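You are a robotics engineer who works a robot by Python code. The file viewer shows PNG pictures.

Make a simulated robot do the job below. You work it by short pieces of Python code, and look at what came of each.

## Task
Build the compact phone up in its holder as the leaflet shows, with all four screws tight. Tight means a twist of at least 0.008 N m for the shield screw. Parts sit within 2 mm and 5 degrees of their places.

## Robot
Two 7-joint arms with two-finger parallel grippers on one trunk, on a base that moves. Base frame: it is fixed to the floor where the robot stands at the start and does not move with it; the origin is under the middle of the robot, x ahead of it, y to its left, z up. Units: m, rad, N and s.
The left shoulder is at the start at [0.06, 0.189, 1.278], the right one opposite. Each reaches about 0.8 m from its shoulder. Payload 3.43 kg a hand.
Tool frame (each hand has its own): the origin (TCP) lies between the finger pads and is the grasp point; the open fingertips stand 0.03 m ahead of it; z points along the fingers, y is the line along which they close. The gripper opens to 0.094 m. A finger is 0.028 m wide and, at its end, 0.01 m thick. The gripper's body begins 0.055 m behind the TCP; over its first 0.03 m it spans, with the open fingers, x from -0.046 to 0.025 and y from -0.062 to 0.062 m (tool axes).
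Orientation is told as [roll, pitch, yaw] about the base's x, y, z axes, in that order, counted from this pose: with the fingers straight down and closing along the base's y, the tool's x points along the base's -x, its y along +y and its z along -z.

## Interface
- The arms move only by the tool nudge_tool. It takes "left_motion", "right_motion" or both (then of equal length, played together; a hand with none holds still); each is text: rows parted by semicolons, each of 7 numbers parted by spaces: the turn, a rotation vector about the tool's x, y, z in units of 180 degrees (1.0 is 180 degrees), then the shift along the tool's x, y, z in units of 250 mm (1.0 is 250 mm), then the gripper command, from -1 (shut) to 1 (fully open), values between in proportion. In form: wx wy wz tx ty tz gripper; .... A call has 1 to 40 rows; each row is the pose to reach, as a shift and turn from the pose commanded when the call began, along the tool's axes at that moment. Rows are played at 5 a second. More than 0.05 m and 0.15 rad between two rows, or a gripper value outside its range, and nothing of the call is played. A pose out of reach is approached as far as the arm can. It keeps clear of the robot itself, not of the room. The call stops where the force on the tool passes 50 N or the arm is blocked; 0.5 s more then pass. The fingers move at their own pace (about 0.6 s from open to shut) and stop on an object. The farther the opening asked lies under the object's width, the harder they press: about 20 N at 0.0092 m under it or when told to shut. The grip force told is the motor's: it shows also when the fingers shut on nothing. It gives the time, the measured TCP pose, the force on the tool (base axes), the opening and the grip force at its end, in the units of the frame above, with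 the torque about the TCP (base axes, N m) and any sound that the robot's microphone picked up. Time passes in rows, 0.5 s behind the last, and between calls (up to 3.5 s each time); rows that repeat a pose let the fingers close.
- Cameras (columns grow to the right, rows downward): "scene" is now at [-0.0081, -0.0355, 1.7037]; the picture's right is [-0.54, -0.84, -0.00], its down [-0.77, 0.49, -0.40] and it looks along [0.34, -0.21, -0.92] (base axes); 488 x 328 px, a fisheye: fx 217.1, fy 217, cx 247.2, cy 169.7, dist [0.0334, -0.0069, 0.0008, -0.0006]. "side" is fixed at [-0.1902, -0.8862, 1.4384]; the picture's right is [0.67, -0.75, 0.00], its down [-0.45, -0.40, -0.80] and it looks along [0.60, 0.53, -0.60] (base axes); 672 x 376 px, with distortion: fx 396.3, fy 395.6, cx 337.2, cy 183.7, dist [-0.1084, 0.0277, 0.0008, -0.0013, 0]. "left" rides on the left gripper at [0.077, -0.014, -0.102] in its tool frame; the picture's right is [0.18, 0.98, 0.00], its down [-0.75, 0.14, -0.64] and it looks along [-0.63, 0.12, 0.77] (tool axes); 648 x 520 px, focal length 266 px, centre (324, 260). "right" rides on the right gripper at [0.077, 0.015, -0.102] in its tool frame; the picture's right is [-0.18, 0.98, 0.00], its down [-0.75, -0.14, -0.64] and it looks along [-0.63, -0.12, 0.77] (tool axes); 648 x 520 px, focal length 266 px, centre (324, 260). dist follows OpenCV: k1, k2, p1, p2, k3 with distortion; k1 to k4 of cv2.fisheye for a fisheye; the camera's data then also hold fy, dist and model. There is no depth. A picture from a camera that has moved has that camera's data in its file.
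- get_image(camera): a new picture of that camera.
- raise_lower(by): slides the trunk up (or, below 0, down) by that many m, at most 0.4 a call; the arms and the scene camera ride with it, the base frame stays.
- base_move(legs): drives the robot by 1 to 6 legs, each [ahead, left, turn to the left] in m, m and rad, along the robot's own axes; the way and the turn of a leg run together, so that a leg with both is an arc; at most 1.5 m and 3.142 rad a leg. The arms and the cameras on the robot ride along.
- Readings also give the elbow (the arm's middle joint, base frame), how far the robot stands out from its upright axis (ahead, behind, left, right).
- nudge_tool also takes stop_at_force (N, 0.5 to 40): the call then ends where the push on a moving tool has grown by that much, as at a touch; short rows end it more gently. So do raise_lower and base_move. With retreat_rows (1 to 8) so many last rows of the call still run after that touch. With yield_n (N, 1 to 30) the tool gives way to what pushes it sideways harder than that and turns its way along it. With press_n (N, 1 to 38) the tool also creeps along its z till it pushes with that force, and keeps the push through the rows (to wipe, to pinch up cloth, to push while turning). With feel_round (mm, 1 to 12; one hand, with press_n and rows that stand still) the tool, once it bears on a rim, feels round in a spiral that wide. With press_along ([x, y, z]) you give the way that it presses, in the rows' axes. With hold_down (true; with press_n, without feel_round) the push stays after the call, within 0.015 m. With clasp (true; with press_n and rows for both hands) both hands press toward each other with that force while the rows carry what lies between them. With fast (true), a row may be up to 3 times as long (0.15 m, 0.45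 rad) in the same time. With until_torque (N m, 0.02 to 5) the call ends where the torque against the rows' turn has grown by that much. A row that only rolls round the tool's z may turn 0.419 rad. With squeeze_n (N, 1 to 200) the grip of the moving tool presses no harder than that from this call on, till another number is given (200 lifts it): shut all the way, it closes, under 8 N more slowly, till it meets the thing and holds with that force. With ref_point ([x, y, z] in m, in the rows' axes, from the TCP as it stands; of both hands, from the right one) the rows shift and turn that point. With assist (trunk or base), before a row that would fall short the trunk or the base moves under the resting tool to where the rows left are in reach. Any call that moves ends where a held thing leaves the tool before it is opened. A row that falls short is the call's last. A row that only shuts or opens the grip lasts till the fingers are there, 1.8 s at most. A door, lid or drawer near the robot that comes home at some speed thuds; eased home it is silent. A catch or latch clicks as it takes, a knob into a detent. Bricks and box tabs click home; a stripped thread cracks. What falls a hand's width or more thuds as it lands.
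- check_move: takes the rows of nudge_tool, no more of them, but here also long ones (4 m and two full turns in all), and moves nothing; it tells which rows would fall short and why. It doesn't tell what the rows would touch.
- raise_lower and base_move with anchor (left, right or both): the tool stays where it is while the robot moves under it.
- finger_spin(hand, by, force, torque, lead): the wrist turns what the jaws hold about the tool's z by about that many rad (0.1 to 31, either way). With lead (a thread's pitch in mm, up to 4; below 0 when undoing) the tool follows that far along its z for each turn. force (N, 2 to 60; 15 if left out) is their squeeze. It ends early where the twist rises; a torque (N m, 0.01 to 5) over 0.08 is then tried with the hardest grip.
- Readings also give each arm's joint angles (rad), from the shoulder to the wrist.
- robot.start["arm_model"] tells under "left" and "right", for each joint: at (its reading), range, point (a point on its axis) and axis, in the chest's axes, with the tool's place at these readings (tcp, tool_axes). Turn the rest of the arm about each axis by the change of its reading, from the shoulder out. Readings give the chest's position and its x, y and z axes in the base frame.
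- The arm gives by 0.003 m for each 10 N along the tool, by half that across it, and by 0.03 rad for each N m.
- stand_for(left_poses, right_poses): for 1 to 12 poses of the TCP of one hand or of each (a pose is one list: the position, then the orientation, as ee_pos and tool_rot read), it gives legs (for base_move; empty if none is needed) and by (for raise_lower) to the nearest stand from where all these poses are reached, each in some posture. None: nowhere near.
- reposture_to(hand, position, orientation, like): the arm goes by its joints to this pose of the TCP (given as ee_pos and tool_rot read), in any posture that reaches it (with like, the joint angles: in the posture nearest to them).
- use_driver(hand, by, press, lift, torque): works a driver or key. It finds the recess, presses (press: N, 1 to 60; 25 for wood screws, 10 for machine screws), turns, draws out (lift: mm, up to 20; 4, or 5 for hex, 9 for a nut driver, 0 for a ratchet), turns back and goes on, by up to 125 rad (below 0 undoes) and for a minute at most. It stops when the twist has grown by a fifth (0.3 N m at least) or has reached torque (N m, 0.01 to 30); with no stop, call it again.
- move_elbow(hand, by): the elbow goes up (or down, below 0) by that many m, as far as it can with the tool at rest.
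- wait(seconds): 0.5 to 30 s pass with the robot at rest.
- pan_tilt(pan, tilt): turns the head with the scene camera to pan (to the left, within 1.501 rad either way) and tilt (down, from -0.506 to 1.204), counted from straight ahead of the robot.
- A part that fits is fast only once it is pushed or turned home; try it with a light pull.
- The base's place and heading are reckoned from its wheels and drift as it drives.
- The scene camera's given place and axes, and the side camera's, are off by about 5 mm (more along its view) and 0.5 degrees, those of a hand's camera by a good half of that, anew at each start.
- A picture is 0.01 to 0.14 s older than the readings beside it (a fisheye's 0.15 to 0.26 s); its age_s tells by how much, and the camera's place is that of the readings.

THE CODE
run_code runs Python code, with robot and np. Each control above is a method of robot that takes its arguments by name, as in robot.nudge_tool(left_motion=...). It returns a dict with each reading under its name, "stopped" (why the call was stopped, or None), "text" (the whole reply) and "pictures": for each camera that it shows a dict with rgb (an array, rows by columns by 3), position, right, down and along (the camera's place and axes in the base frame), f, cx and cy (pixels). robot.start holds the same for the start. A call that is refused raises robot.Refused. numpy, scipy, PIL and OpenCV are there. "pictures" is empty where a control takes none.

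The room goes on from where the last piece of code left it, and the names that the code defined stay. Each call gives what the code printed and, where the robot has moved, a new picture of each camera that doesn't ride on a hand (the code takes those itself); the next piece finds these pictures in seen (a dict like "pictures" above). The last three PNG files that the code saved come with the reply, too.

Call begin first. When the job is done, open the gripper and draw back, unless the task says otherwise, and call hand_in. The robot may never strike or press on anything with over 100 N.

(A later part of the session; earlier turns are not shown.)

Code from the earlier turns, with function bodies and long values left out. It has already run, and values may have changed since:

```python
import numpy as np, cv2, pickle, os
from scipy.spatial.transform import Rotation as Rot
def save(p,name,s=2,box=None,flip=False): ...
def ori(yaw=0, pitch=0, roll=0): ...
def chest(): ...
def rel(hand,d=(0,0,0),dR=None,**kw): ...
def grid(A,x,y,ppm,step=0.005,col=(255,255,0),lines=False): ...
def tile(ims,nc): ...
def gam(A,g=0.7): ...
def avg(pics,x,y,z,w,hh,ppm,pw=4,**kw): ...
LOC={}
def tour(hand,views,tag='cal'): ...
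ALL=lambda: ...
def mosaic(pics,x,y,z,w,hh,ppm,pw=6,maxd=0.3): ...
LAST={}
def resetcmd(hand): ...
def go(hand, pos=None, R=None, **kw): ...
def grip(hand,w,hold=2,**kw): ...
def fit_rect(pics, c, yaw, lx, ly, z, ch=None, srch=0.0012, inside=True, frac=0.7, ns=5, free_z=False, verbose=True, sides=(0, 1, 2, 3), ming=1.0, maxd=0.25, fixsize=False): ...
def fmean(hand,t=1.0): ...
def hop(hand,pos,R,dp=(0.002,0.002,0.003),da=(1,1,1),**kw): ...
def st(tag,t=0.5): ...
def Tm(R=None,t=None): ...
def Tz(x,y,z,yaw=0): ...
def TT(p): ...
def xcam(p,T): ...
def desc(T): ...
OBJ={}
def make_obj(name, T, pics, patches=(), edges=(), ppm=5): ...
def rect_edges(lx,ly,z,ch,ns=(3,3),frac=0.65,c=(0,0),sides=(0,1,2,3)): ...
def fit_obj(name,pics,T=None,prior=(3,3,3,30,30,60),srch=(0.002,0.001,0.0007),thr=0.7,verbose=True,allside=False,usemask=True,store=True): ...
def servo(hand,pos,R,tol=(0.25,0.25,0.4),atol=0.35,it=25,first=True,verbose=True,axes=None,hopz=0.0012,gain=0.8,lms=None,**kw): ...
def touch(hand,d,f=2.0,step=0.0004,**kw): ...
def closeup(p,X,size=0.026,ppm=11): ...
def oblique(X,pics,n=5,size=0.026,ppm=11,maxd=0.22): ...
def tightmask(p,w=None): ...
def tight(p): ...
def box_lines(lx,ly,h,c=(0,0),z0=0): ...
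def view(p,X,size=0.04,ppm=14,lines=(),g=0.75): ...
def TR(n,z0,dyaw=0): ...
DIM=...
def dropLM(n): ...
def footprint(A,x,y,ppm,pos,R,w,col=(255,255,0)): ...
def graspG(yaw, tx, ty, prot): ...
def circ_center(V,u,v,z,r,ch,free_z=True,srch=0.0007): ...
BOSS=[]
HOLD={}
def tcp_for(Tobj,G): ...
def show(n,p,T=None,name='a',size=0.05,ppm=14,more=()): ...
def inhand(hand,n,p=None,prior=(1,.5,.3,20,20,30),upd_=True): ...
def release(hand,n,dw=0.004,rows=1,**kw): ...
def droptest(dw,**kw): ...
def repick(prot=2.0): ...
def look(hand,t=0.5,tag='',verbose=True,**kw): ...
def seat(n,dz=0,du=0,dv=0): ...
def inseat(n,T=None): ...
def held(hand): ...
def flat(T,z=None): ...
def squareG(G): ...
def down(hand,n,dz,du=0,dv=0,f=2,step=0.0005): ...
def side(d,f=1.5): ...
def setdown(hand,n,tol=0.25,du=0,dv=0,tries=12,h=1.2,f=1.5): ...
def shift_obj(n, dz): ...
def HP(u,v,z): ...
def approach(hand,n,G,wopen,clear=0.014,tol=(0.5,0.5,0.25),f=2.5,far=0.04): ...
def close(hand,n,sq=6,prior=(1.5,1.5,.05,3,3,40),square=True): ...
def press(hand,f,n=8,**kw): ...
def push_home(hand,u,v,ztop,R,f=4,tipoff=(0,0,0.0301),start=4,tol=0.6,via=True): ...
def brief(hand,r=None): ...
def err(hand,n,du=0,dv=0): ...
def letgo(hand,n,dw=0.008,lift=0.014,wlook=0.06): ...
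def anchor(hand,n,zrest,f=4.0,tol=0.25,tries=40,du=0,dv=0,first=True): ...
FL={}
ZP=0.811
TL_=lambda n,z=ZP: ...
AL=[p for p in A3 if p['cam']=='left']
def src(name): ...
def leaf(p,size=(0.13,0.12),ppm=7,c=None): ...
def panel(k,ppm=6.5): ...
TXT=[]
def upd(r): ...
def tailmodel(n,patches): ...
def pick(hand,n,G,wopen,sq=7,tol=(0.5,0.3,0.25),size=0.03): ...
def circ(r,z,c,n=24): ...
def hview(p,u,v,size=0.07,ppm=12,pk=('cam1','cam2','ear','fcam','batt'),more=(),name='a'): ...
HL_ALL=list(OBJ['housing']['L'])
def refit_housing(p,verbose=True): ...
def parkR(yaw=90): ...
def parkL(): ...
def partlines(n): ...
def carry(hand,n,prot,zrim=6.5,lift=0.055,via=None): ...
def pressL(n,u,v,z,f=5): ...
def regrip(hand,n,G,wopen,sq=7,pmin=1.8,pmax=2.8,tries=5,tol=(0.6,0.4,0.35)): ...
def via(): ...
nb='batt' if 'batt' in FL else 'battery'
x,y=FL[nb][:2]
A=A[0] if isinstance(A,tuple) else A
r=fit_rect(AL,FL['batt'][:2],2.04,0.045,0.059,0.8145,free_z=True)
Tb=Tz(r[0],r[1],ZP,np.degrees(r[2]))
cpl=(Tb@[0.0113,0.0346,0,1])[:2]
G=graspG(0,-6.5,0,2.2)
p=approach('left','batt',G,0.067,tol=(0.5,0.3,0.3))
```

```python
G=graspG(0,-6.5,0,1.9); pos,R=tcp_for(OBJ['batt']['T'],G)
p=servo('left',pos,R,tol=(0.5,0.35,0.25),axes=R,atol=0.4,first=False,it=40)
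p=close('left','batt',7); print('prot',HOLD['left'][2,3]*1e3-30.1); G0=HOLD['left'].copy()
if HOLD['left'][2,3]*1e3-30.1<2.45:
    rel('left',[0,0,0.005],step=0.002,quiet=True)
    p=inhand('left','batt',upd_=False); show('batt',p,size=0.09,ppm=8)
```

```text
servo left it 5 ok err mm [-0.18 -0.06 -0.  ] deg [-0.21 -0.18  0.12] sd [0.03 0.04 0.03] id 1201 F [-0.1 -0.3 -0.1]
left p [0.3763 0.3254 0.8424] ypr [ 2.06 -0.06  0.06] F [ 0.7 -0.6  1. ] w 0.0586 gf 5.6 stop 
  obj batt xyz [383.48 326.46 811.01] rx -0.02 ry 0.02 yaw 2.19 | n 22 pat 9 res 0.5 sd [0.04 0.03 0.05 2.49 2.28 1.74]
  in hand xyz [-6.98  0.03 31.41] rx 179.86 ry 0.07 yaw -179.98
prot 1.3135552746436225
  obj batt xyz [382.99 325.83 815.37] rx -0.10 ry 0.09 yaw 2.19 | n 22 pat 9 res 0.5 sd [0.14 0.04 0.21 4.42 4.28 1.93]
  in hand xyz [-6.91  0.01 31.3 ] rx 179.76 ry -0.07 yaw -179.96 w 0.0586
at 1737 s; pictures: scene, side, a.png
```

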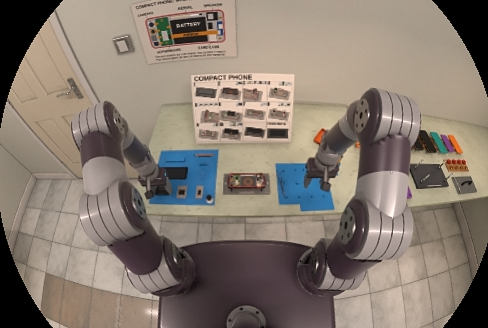

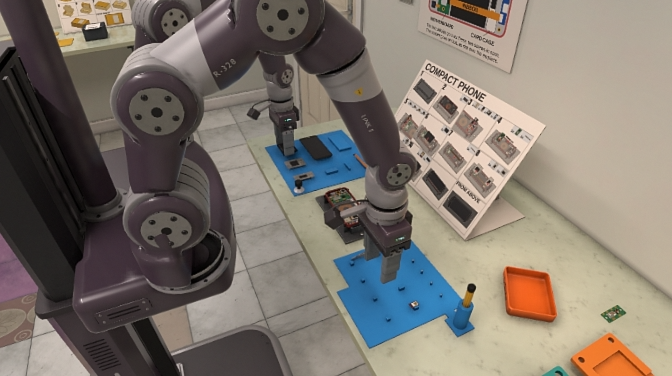

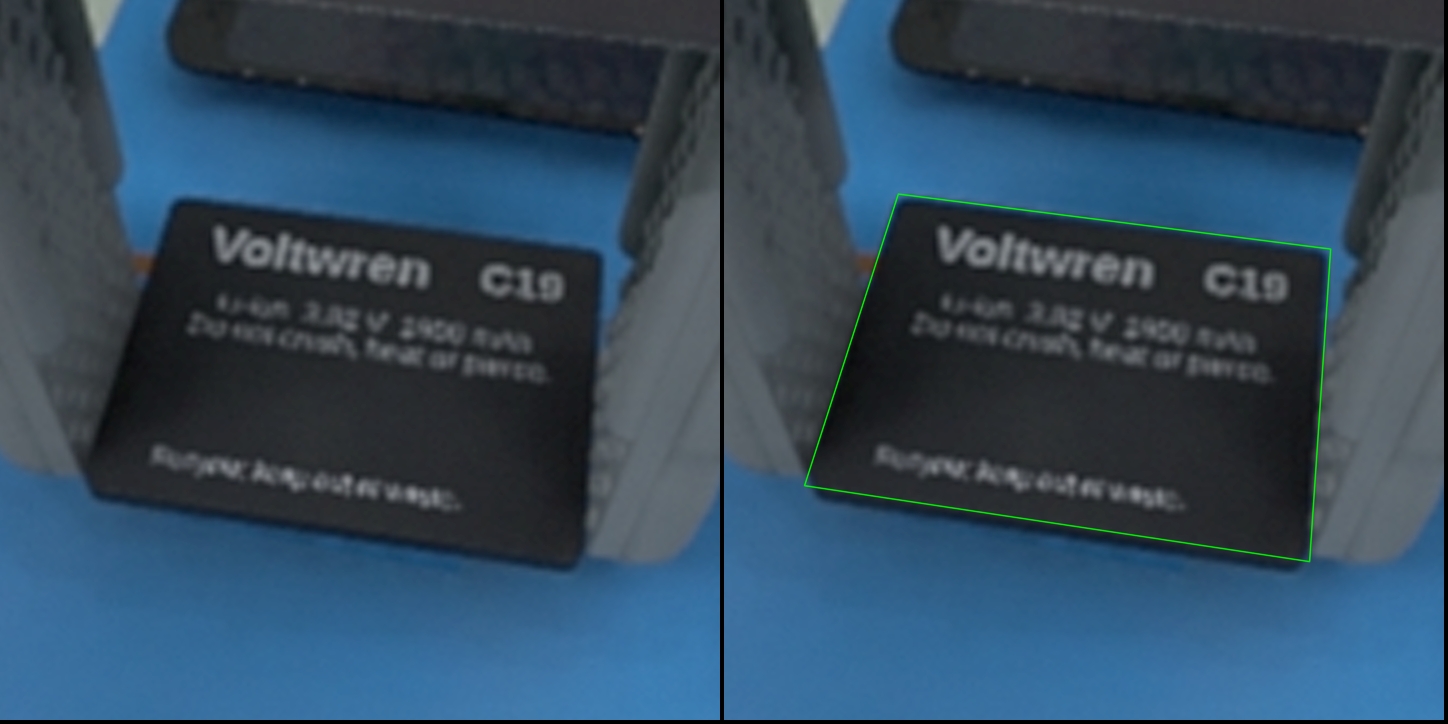

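```python
HOLD['left']=graspG(0,-6.95,0.02,1.27)
rel('left',[0,0,0.06],quiet=True)
pos,R=tcp_for(seat('batt',10),HOLD['left'])
go('left',pos+[0,0,0.025],R,quiet=True)
p=servo('left',pos,R,tol=(0.5,0.5,0.7),atol=0.25)
refit_housing(p); inhand('left','batt',p,upd_=False)
pos,R=tcp_for(seat('batt',4.6),HOLD['left'])
go('left',pos,R,step=0.001,stop_at_force=2.5,quiet=True)
p=servo('left',*tcp_for(seat('batt',3.6),HOLD['left']),tol=(0.4,0.4,0.6),hopz=0.0008,first=False,atol=0.25)
p=anchor('left','batt',3.4-1.27,f=3.0,tol=0.22,tries=60); inhand('left','batt',p,upd_=False); print(inseat('batt'))
hview(p,-3,-6,0.1,7,more=[(held('left'),partlines('batt'),(0,255,0))],pk=('batt',))
```

```text
servo left it 9 ok err mm [ 0.14  0.22 -0.38] deg [-0.15 -0.12 -0.14] sd [0.03 0.03 0.03] id 1213 F [ 0.5  0.2 -0.6]
  housing xyz [419.01  -1.38 825.8 ] rx 0.00 ry 0.00 yaw 0.05 n 9
  obj batt xyz [415.71  -7.81 835.67] rx -0.42 ry -0.70 yaw -0.27 | n 22 pat 9 res 0.5 sd [0.13 0.04 0.2  4.54 4.33 1.92]
  in hand xyz [-6.95  0.01 31.14] rx 179.73 ry 0.58 yaw -179.89 w 0.0586
  servo left it 1 ok err mm [0.05 0.21 0.11] deg [-0.13 -0.12 -0.22] sd [0.03 0.03 0.03] id 1215 F [-0.4 -0.3 -0.2]
  anchored after 16 err [-0.   -0.03  2.08] F [ 1.3 -0.8  2.7] rms [0.4  0.37 2.07 0.83 1.41 3.34]
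  obj batt xyz [414.77  -7.83 828.08] rx -0.36 ry -0.36 yaw 0.22 | n 22 pat 9 res 0.3 sd [0.13 0.04 0.2  4.19 4.04 1.89]
  in hand xyz [-6.91  0.   31.17] rx 179.63 ry 0.12 yaw -179.87 w 0.0588
xyz [-0.05 -0.05  2.28] rx -0.36 ry -0.36 yaw 0.01
at 1767 s; pictures: scene, side, a.png
```

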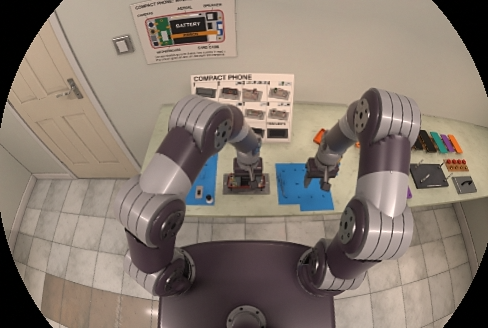

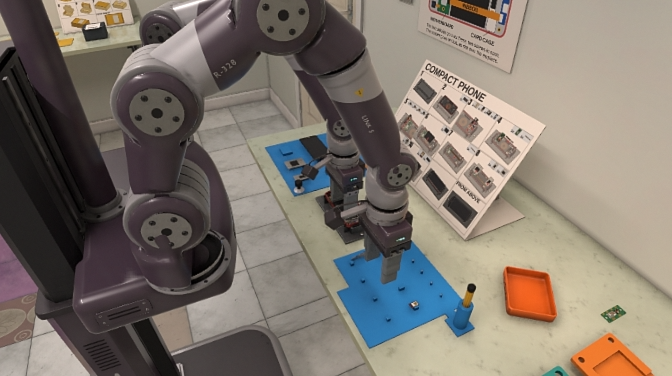

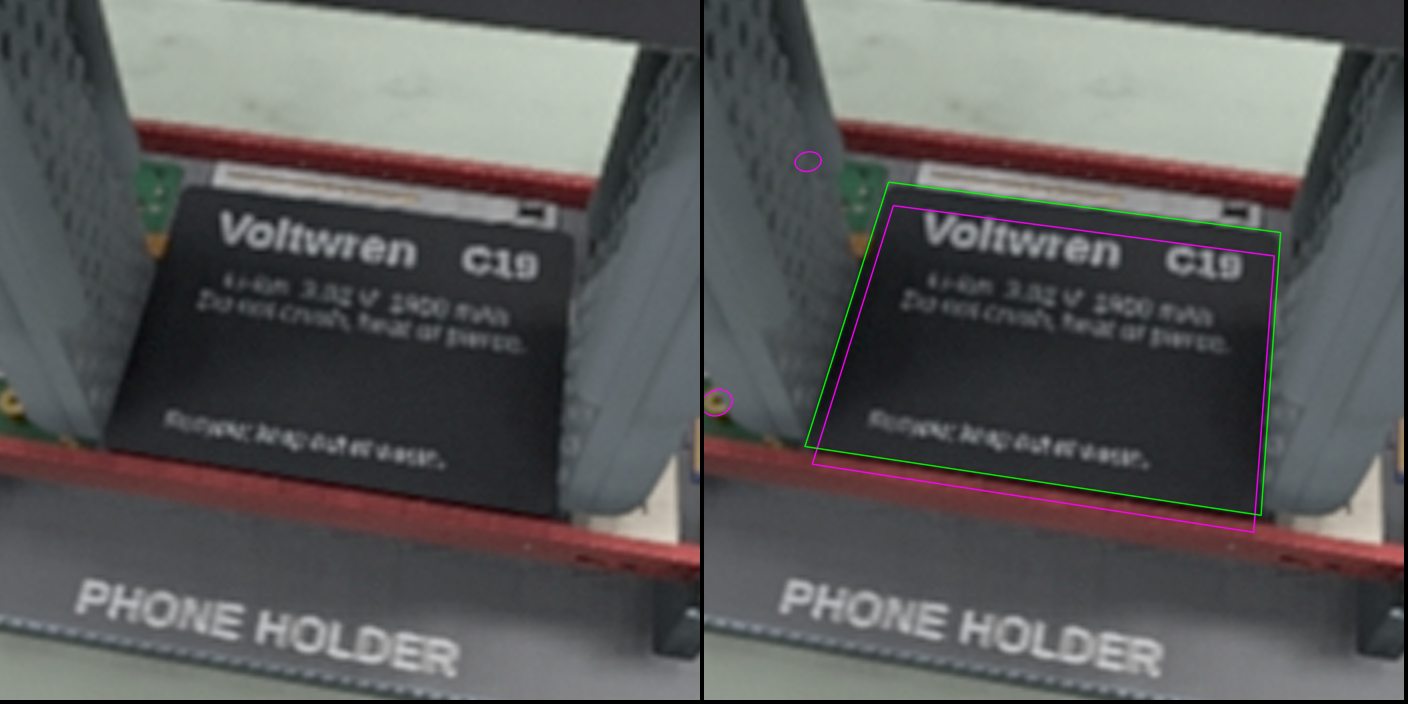

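```python
Th=OBJ['housing']['T']; ims=[]
refit_housing(p)
for b in (BOSS[1],BOSS[3]):
    ims+=[view(p,HP(b[0],b[1],5),0.012,30),view(p,HP(b[0],b[1],5),0.012,30,[(Th,circ(2,5.0,b)+circ(.1,5.0,b),(255,0,255))])]
save(tile(ims,4),'a',1)
```

```text
housing xyz [418.38  -1.25 825.8 ] rx 0.00 ry 0.00 yaw 0.20 n 8
at 1767 s; pictures: a.png
```

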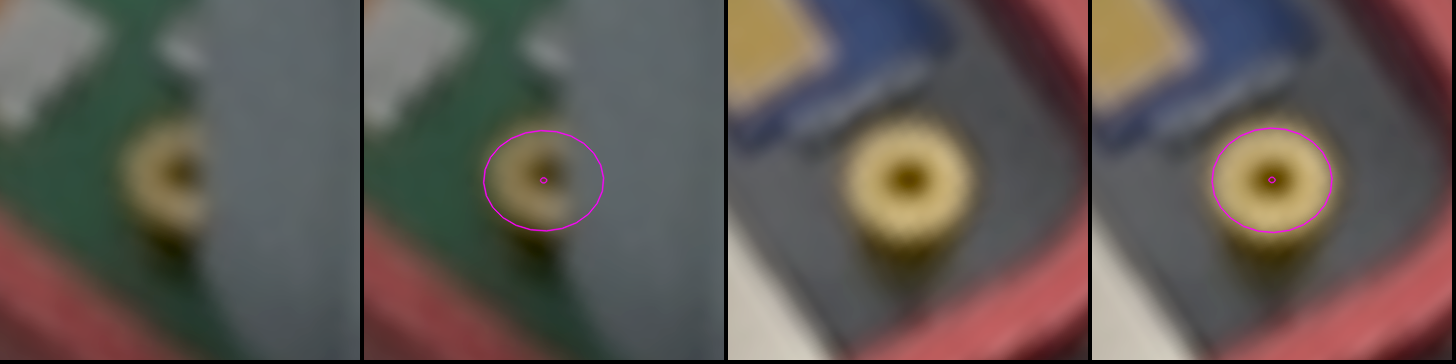

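```python
OBJ['housing']['L']=HL_ALL[:4]*3
letgo('left','batt',dw=0.0036,wlook=0.09)
p=LAST['left']; fit_obj('batt',tight(p),prior=(2,2,1,30,30,30),store=False)
hview(p,-3,-6,0.1,7,more=[(OBJ['batt']['T'],partlines('batt'),(0,255,0))],pk=('batt',))
```

```text
hand shift [ 0.13  0.2  -0.01]
  >> heard: pop, pop
left p [ 0.4089 -0.0074  0.8727] ypr [0.4  0.11 0.06] F [ 0.2 -0.7 -0.6] w 0.0895 gf 0.0 stop 
  housing xyz [418.85  -1.13 825.8 ] rx 0.00 ry 0.00 yaw 0.15 n 14
  obj batt xyz [416.83  -8.02 825.81] rx 0.06 ry -0.03 yaw -0.74 | n 16 pat 7 res 2.2 sd [0.06 0.04 0.05 1.97 1.94 2.86]
  landed xyz [ 1.54 -0.36  0.01] rx 0.06 ry -0.03 yaw -0.89
  obj batt xyz [415.64  -8.03 827.94] rx 4.24 ry 0.09 yaw 0.23 | n 20 pat 8 res 0.3 sd [0.18 0.05 0.3  5.47 6.08 2.24]
at 1770 s; pictures: scene, side, a.png
```

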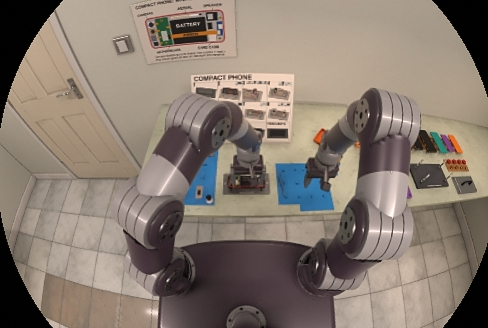

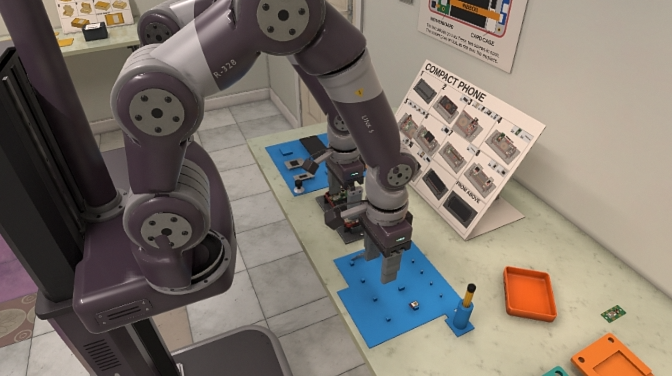

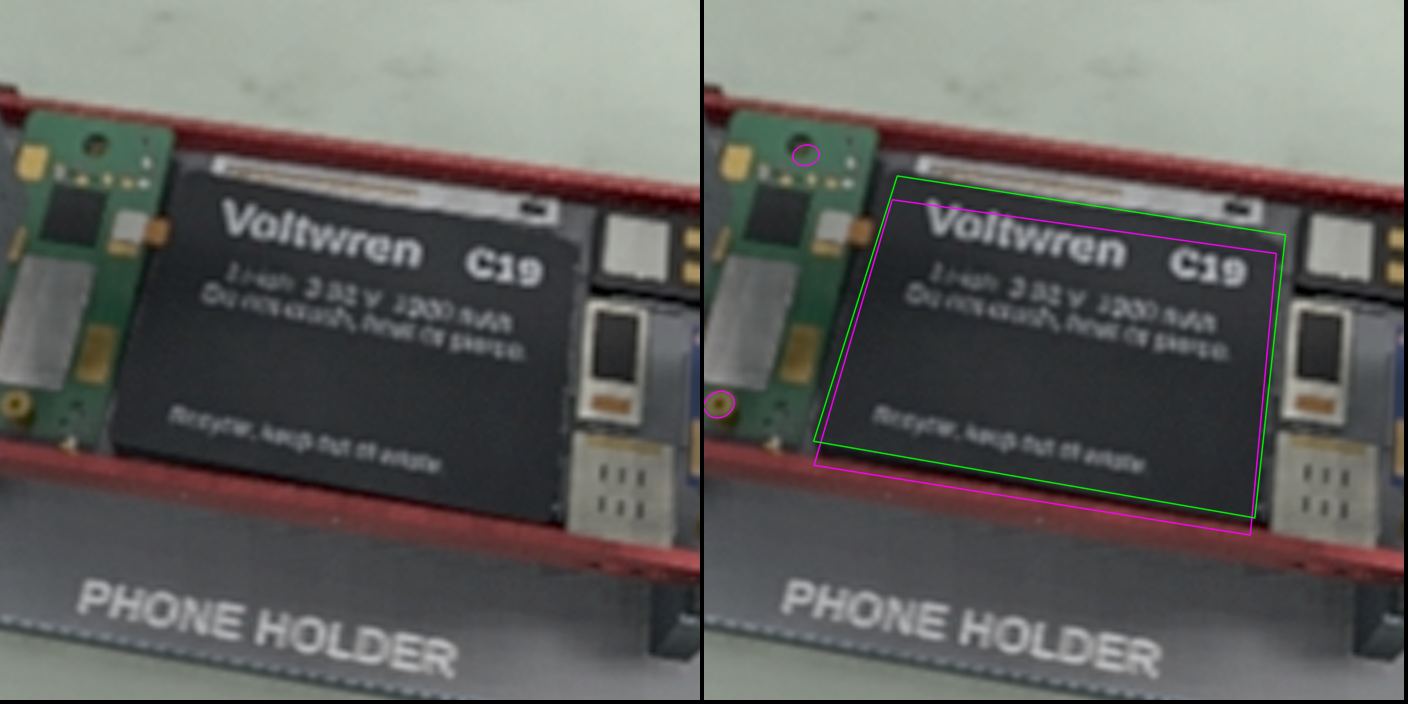

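```python
for t,x in TXT[-7:]: print(t,[l for l in x.split('\n') if any(k in l for k in('heard','left_force','left_gripper','stopped','mean'))])
print([(k,LOC[k]['time'],LOC[k]['w']) for k in sorted(LOC)[-4:]])
ks=sorted(LOC)[-3:]
save(tile([view(LOC[k],HP(0,20,0),0.11,6) for k in ks],3),'a',1)
save(LAST['left'],'b',2,flip=True)
```

```text
1766.2 ['left_force: [0.7, -1.2, 2.8]', 'left_gripper_width: 0.0588', 'left_gripper_force: 5.7']
1766.7 ['left_force: [0.2, -0.6, 2.8]', 'left_mean force: [0.83, -1.24, 2.73]', 'left_gripper_width: 0.0588', 'left_gripper_force: 5.4', 'right_mean force: [-0.11, 0.15, 0.25]']
1767.3 ['left_force: [-0.7, -0.5, 3.1]', 'left_mean force: [0.31, -1.02, 2.72]', 'left_gripper_width: 0.062', 'left_gripper_force: 0.1', 'right_mean force: [-0.15, -0.06, 0.36]']
1767.8 ['left_force: [0.5, -0.3, 2.4]', 'left_mean force: [-0.03, -0.93, 2.4]', 'left_gripper_width: 0.0619', 'left_gripper_force: 0.1', 'right_mean force: [-0.25, 0.05, 0.51]']
1769.2 ['left_force: [-0.2, -0.1, -0.1]', 'left_gripper_width: 0.0629', 'left_gripper_force: 0.1', 'heard: pop, pop']
1769.7 ['left_force: [-0.1, -0.7, -0.6]', 'left_mean force: [-0.11, -0.15, -0.06]', 'left_gripper_width: 0.0895', 'left_gripper_force: 0.0', 'right_mean force: [0.0, -0.21, 0.16]']
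1770.2 ['left_force: [0.6, 0.7, 1.1]', 'left_mean force: [0.09, 0.13, 0.02]', 'left_gripper_width: 0.0895', 'left_gripper_force: 0.1', 'right_mean force: [0.03, 0.11, -0.35]']
[(1232, 1765.7, 0.0588), (1233, 1766.7, 0.0588), (1234, 1767.8, 0.0619), (1235, 1770.2, 0.0895)]
at 1770 s; pictures: a.png, b.png
```

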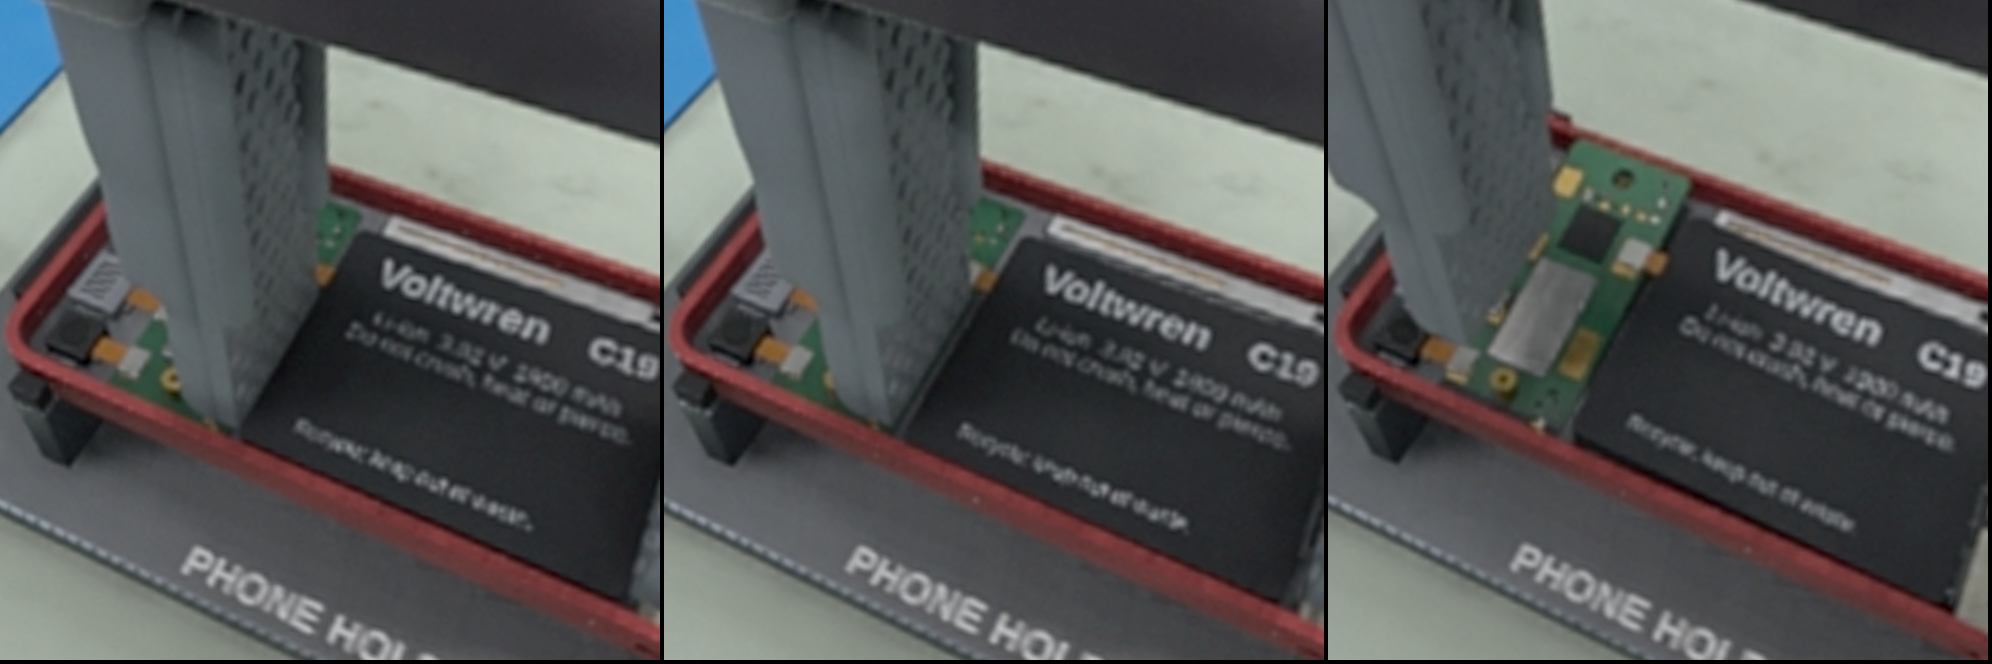

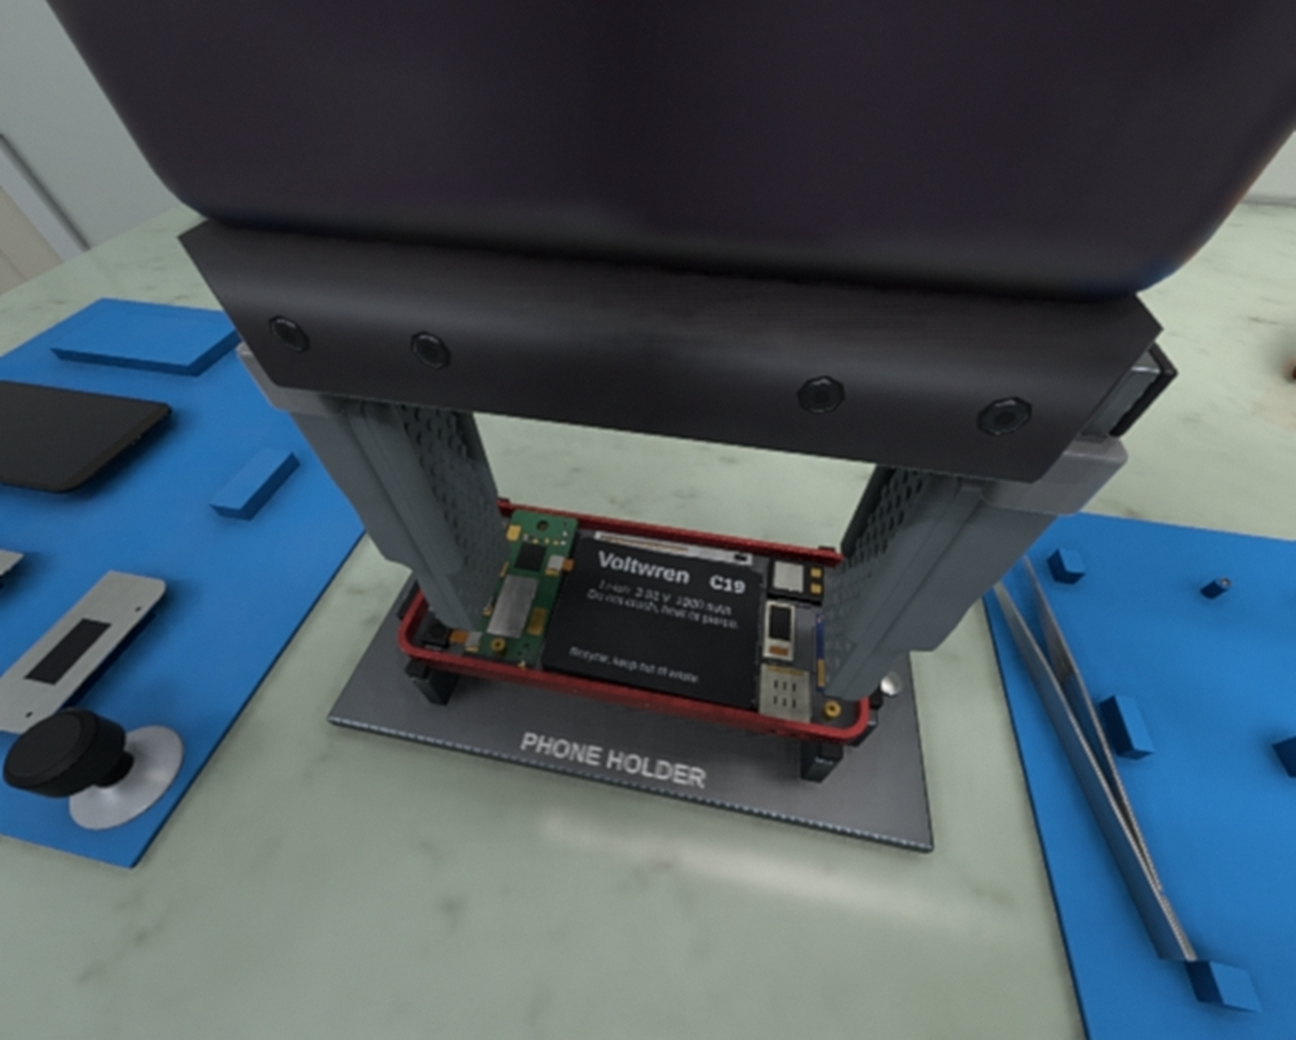

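```python
rel('left',[0,0,0.012],quiet=True)
C1_=tour('left',[(0.425,0.045,0.878,0,0,0),(0.46,0.045,0.878,0,0,0),(0.419,0.03,0.878,-90,0,0),(0.419,0.07,0.878,-90,0,0),(0.419,0.045,0.878,-150,0,0)])
save(tile([view(p,HP(0,42,2),0.075,9) for p in C1_],3),'a',1)
```

```text
loc left 1236 n 121 med 0.08 d [-0.04 -0.54  0.93 -1.97 -1.02 -0.5 ] sd [0.03 0.03 0.02] tcp [423.93  44.08 876.3 ] [-0.22 -0.15 -0.02]
  loc left 1237 n 104 med 0.12 d [ 0.3  -0.96  0.77 -0.81  0.42 -0.47] sd [0.04 0.04 0.02] tcp [459.41  47.73 880.07] [-0.24 -0.11 -0.01]
  loc left 1238 n 94 med 0.12 d [-0.5  -0.08 -0.36 -0.21 -0.2   0.09] sd [0.05 0.05 0.04] tcp [419.8   28.93 876.9 ] [-89.69  -0.1    0.03]
  loc left 1239 n 85 med 0.12 d [-1.42  0.53 -0.55 -0.1  -0.5  -1.14] sd [0.06 0.05 0.05] tcp [419.49  69.71 878.86] [-90.18  -0.06  -0.02]
  loc left 1240 n 159 med 0.11 d [-1.04 -0.33  0.23  0.49  0.    0.95] sd [0.03 0.03 0.02] tcp [419.06  45.57 877.84] [-149.99    0.05    0.03]
at 1782 s; pictures: scene, side
```

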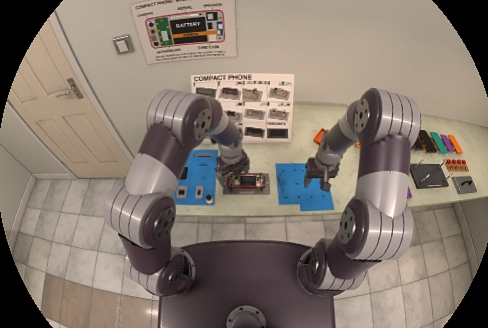

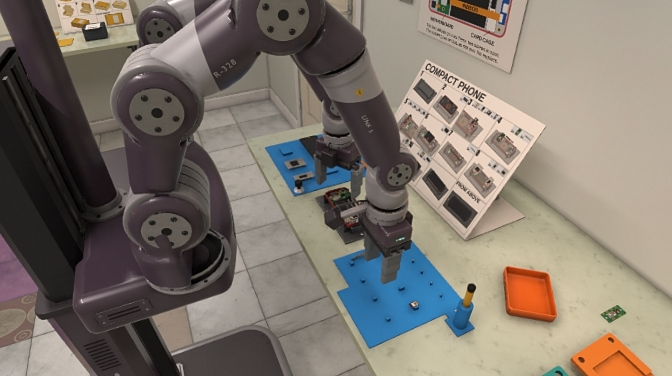

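```python
A=tile([view(p,HP(0,42,2),0.075,9) for p in C1_[:4]],2); print(A.shape,A.dtype); save(A,'c',1)
save(view(C1_[4],HP(0,42,2),0.075,12),'b',1)
```

```text
(1358, 1358, 3) uint8
at 1782 s; pictures: c.png, b.png
```

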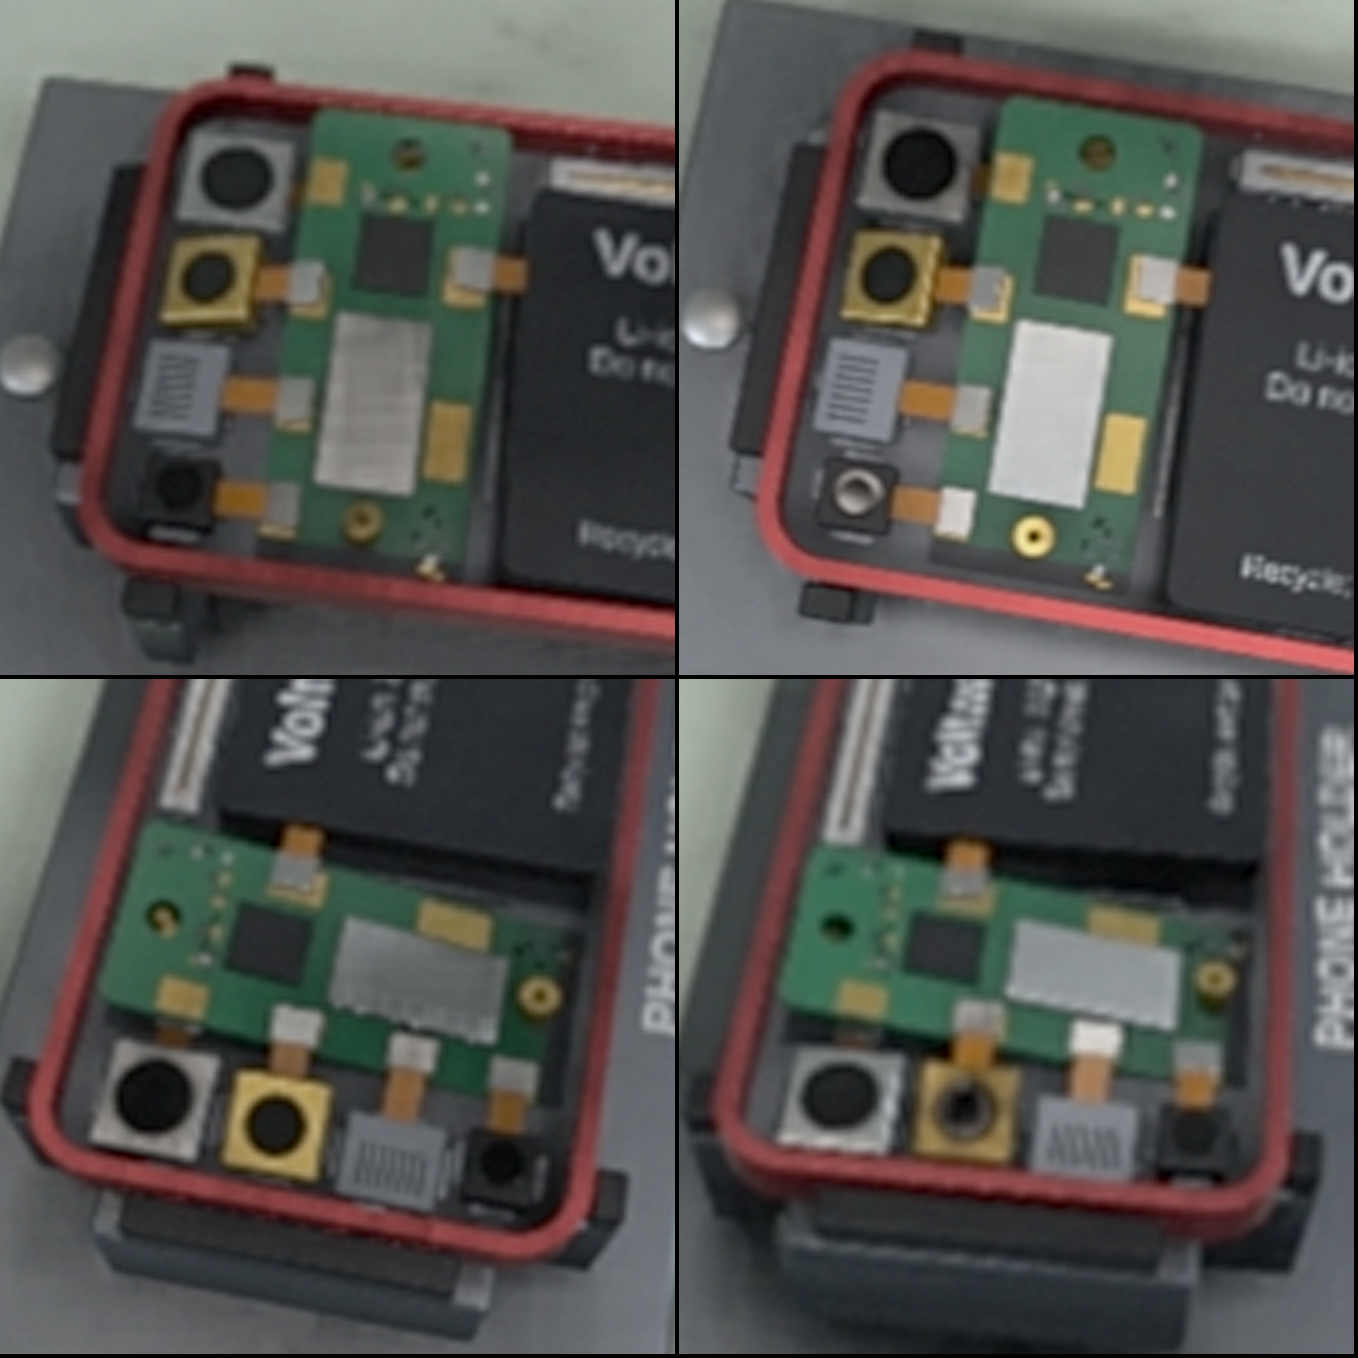

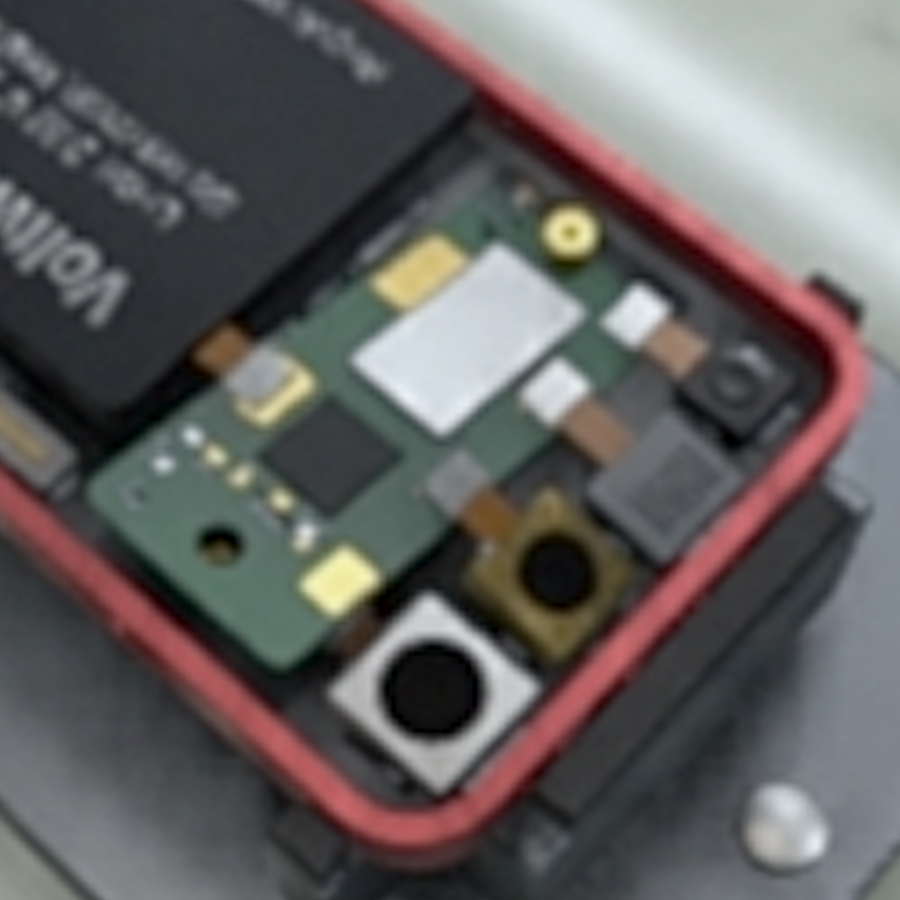

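```python
OBJ['housing']['L']=HL_ALL[1:4]*3
for p in C1_: refit_housing(p)
Th=OBJ['housing']['T']
print([(np.round(L['X']*1e3,1),L['half']/L['ppm']*2) for L in OBJ['board']['L']],len(OBJ['board']['E']))
TV=[tight(p) for p in C1_]
def Rxyz(rx,ry,rz): return Tm(Rot.from_euler('xyz',[rx,ry,rz],degrees=True).as_matrix(),[0,0,0])
fit_obj('board',TV,seat('board',2.2)@Rxyz(0,-7.6,0),prior=(2,2,2,80,80,60),srch=(0.002,0.0015,0.001,0.0007),thr=0.6); print('board',inseat('board'))
for n,g in (('cam1',(0,0)),('cam2',(1,-10)),('ear',(0.3,-3)),('fcam',(0,0))):
    fit_obj(n,TV,seat(n,g[0])@Rxyz(g[1],0,0),prior=(2,2,2,150,150,100),srch=(0.0015,0.001,0.0007,0.0006),thr=0.6); print(n,inseat(n))
fit_obj('batt',TV+[tight(LOC[1235])],seat('batt',2.1)@Rxyz(4.2,0,0),prior=(2,2,2,50,50,50)); print('batt',inseat('batt'))
def allparts(): return [(OBJ[n]['T'],partlines(n),(0,255,0)) for n in ('cam1','cam2','ear','fcam','batt','board')]
save(tile([view(p,HP(0,45,2),0.07,11,allparts()) for p in (C1_[0],C1_[1],C1_[2],C1_[4])],2),'c',1)
```

```text
housing xyz [418.97  -1.13 825.8 ] rx 0.00 ry 0.00 yaw 0.12 n 21
  housing xyz [418.88  -1.19 825.8 ] rx 0.00 ry 0.00 yaw 0.08 n 23
  housing xyz [418.85  -1.16 825.8 ] rx 0.00 ry 0.00 yaw 0.10 n 10
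  housing xyz [418.88  -1.16 825.8 ] rx 0.00 ry 0.00 yaw 0.11 n 8
  housing xyz [418.82  -1.19 825.8 ] rx 0.00 ry 0.00 yaw 0.14 n 8
[(array([21.5,  0. ,  0.8]), 5.333333333333333), (array([-21.5,   0. ,   0.8]), 5.333333333333333), (array([16.2, -3. ,  1.1]), 4.333333333333333), (array([-23.5,  -7.6,   1.1]), 4.0)] 34
  obj board xyz [418.29  35.54 829.36] rx 0.44 ry -10.52 yaw 0.03 | n 162 pat 14 res 0.9 sd [0.01 0.02 0.04 6.03 2.63 0.94]
board xyz [-0.35  0.28  3.56] rx 0.44 ry -10.52 yaw -0.11
  obj cam1 xyz [435.53  55.15 825.98] rx 2.22 ry 6.96 yaw 1.35 | n 51 pat 5 res 1.2 sd [ 0.08  0.04  0.08  9.45 20.    6.48]
cam1 xyz [-0.34  0.31  0.18] rx 2.22 ry 6.96 yaw 1.21
  obj cam2 xyz [422.7   54.66 827.82] rx -18.11 ry -5.61 yaw 1.77 | n 76 pat 5 res 0.8 sd [ 0.08  0.04  0.07 10.05 23.58  4.48]
cam2 xyz [ 0.08 -0.1   2.02] rx -18.11 ry -5.61 yaw 1.63
  obj ear xyz [409.79  56.35 826.78] rx -7.11 ry 0.67 yaw -0.08 | n 74 pat 5 res 0.9 sd [ 0.06  0.03  0.07  9.53 22.92  3.53]
ear xyz [-0.11  0.09  0.98] rx -7.11 ry 0.67 yaw -0.22
  obj fcam xyz [398.35  54.83 826.07] rx -1.55 ry 4.50 yaw 0.47 | n 64 pat 0 res 0.7 sd [ 0.08  0.04  0.12 15.11 30.83  4.48]
fcam xyz [-0.05  0.13  0.27] rx -1.55 ry 4.50 yaw 0.33
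  obj batt xyz [415.04  -8.08 828.88] rx 4.92 ry 0.42 yaw 0.25 | n 95 pat 38 res 0.7 sd [0.02 0.02 0.04 1.99 2.17 0.9 ]
batt xyz [-0.22 -0.36  3.08] rx 4.92 ry 0.42 yaw 0.12
at 1782 s; pictures: c.png
```

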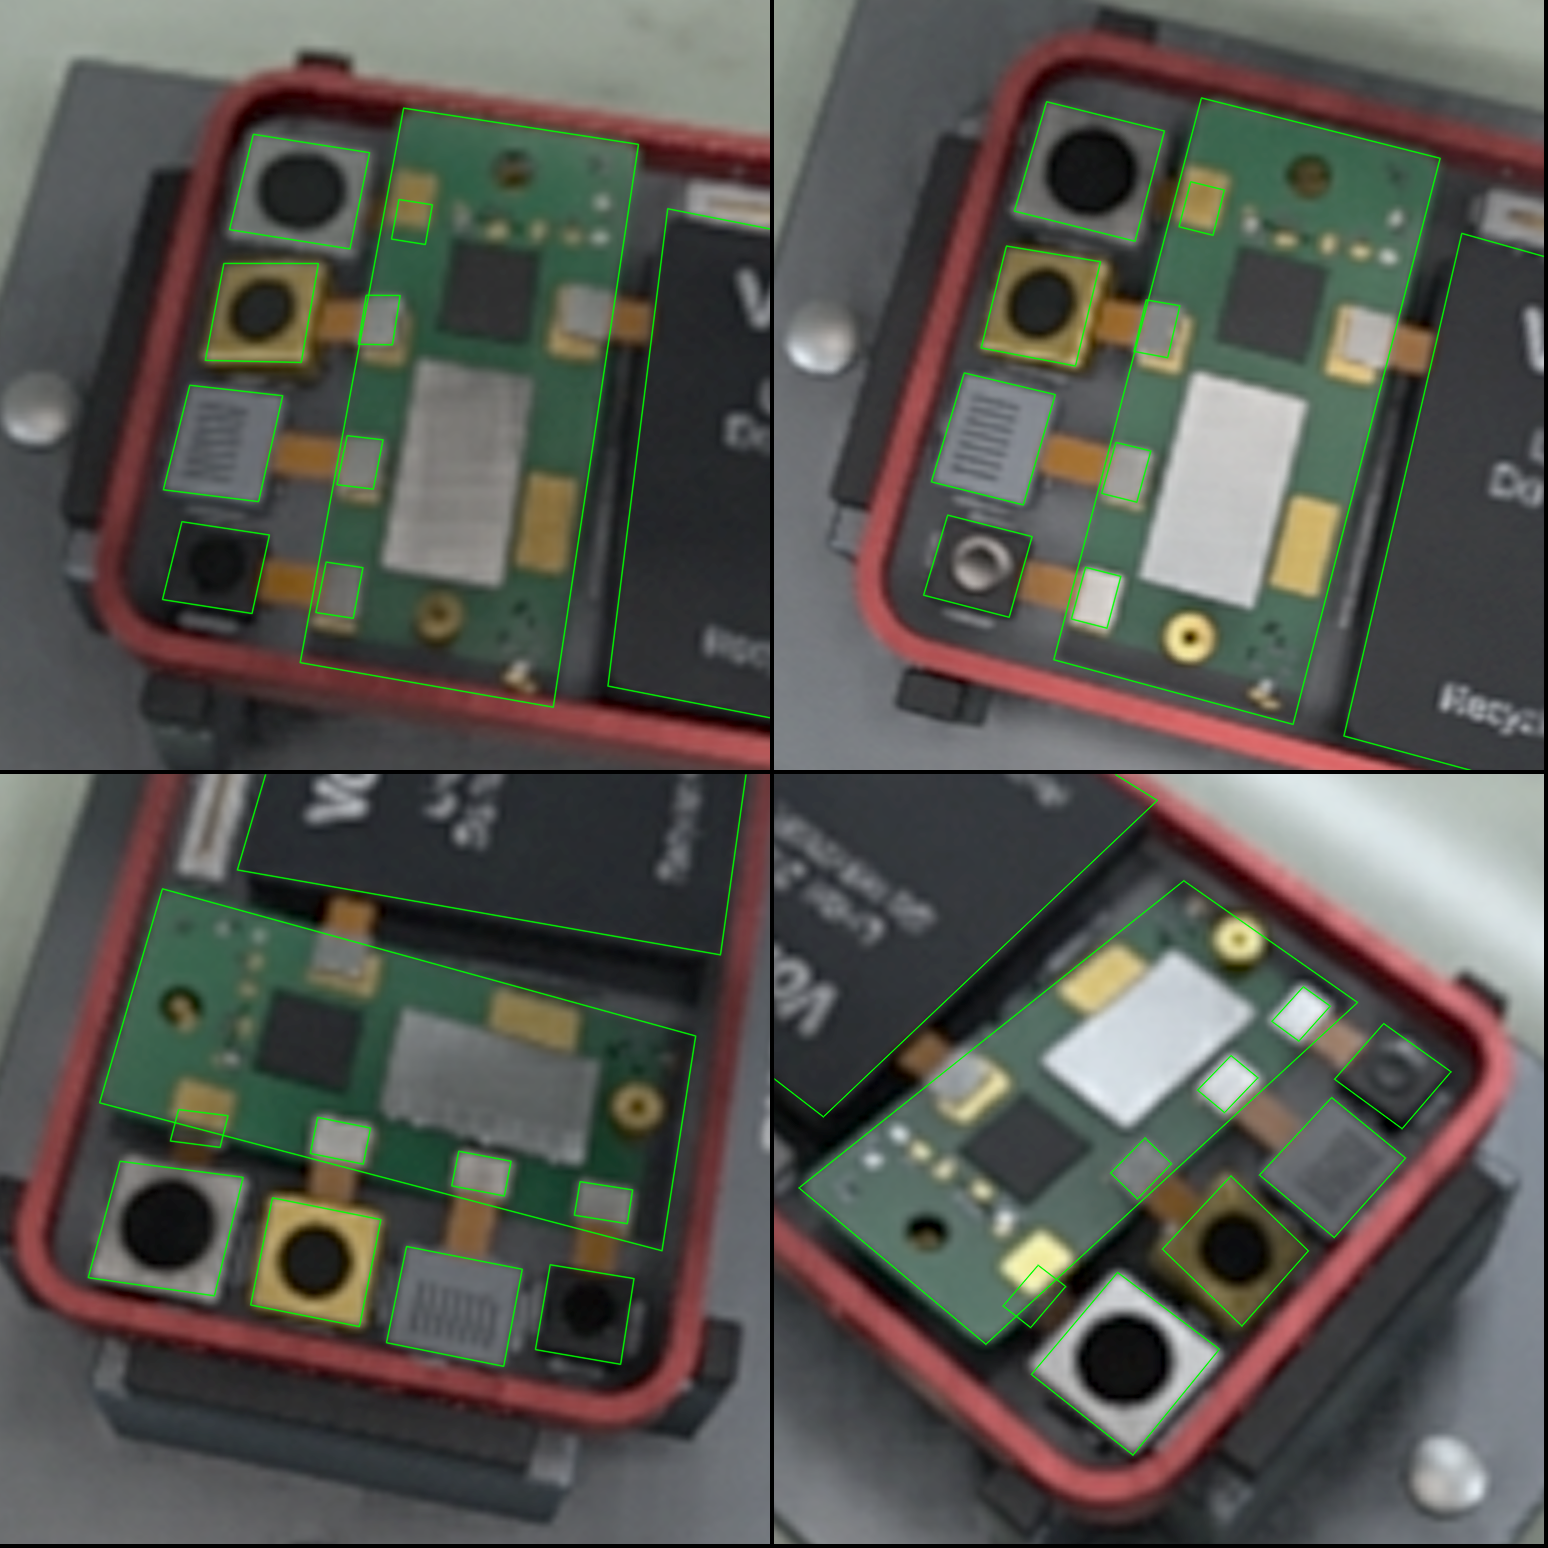

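```python
grip('left',0.06); rel('left',[0,0,0.04],quiet=True); go('left',[0.42,0.12,0.93],ori(-60),quiet=True); parkL()
grip('right',0.09)
TW=tour('right',[(0.40,-0.132,0.86,0,0,0),(0.45,-0.132,0.86,0,0,0),(0.50,-0.132,0.86,0,0,0),(0.39,-0.14,0.86,90,0,0),(0.45,-0.14,0.86,90,0,0),(0.42,-0.175,0.86,90,0,0),(0.42,-0.11,0.875,90,0,0)])
A=mosaic(TW,0.425,-0.132,0.805,0.05,0.16,9); A=A[0] if isinstance(A,tuple) else A
save(np.ascontiguousarray(np.rot90(grid(np.clip(A,0,255).astype(np.uint8),0.425,-0.132,9,0.01),-1)),'a',1)
save(tile([view(TW[k],X,0.1,7) for k,X in ((0,[0.40,-0.132,0.805]),(3,[0.39,-0.132,0.805]),(4,[0.45,-0.132,0.805]),(2,[0.47,-0.132,0.805]))],2),'b',1)
```

```text
left p [0.4194 0.0452 0.8771] ypr [-149.94    0.06    0.06] F [ 0.5 -0.2 -0.2] w 0.0597 gf 0.1 stop 
right p [ 0.3701 -0.2397  0.9091] ypr [ 0.11 -0.17 -0.11] F [-0.2  0.6  0.3] w 0.0896 gf 0.1 stop 
  loc right 1241 n 86 med 0.12 d [ 0.17  0.07 -0.91 -0.61  0.53  0.42] sd [0.03 0.04 0.03] tcp [ 399.57 -132.1   858.66] [ 0.12 -0.13 -0.18]
  loc right 1242 n 109 med 0.10 d [-0.09  0.35 -0.22  0.62  0.36 -0.14] sd [0.04 0.03 0.03] tcp [ 450.07 -130.8   860.53] [ 0.15 -0.23 -0.16]
  loc right 1243 n 119 med 0.11 d [ 0.1  -0.49  0.34 -2.03 -1.55  1.98] sd [0.04 0.04 0.03] tcp [ 498.78 -133.82  860.46] [0.16 0.28 0.31]
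  loc right 1244 n 54 med 0.12 d [-0.45  0.37  0.24 -0.13 -1.01  0.58] sd [0.06 0.09 0.09] tcp [ 389.73 -139.43  858.72] [89.72  0.08 -0.03]
  loc right 1245 n 53 med 0.09 d [ 0.89 -0.02  0.28 -0.16 -0.95 -0.26] sd [0.06 0.07 0.05] tcp [ 450.92 -139.91  859.25] [90.04 -0.15 -0.02]
  loc right 1246 n 68 med 0.13 d [ 0.1   0.37  1.02  0.45 -0.92 -0.12] sd [0.06 0.09 0.06] tcp [ 420.89 -174.57  859.83] [89.98 -0.24 -0.03]
  loc right 1247 n 89 med 0.09 d [-0.51 -0.01 -0.19 -0.33  0.15  1.24] sd [0.06 0.06 0.06] tcp [ 420.32 -110.29  877.87] [89.91  0.18 -0.06]
at 1807 s; pictures: scene, side, a.png, b.png
```

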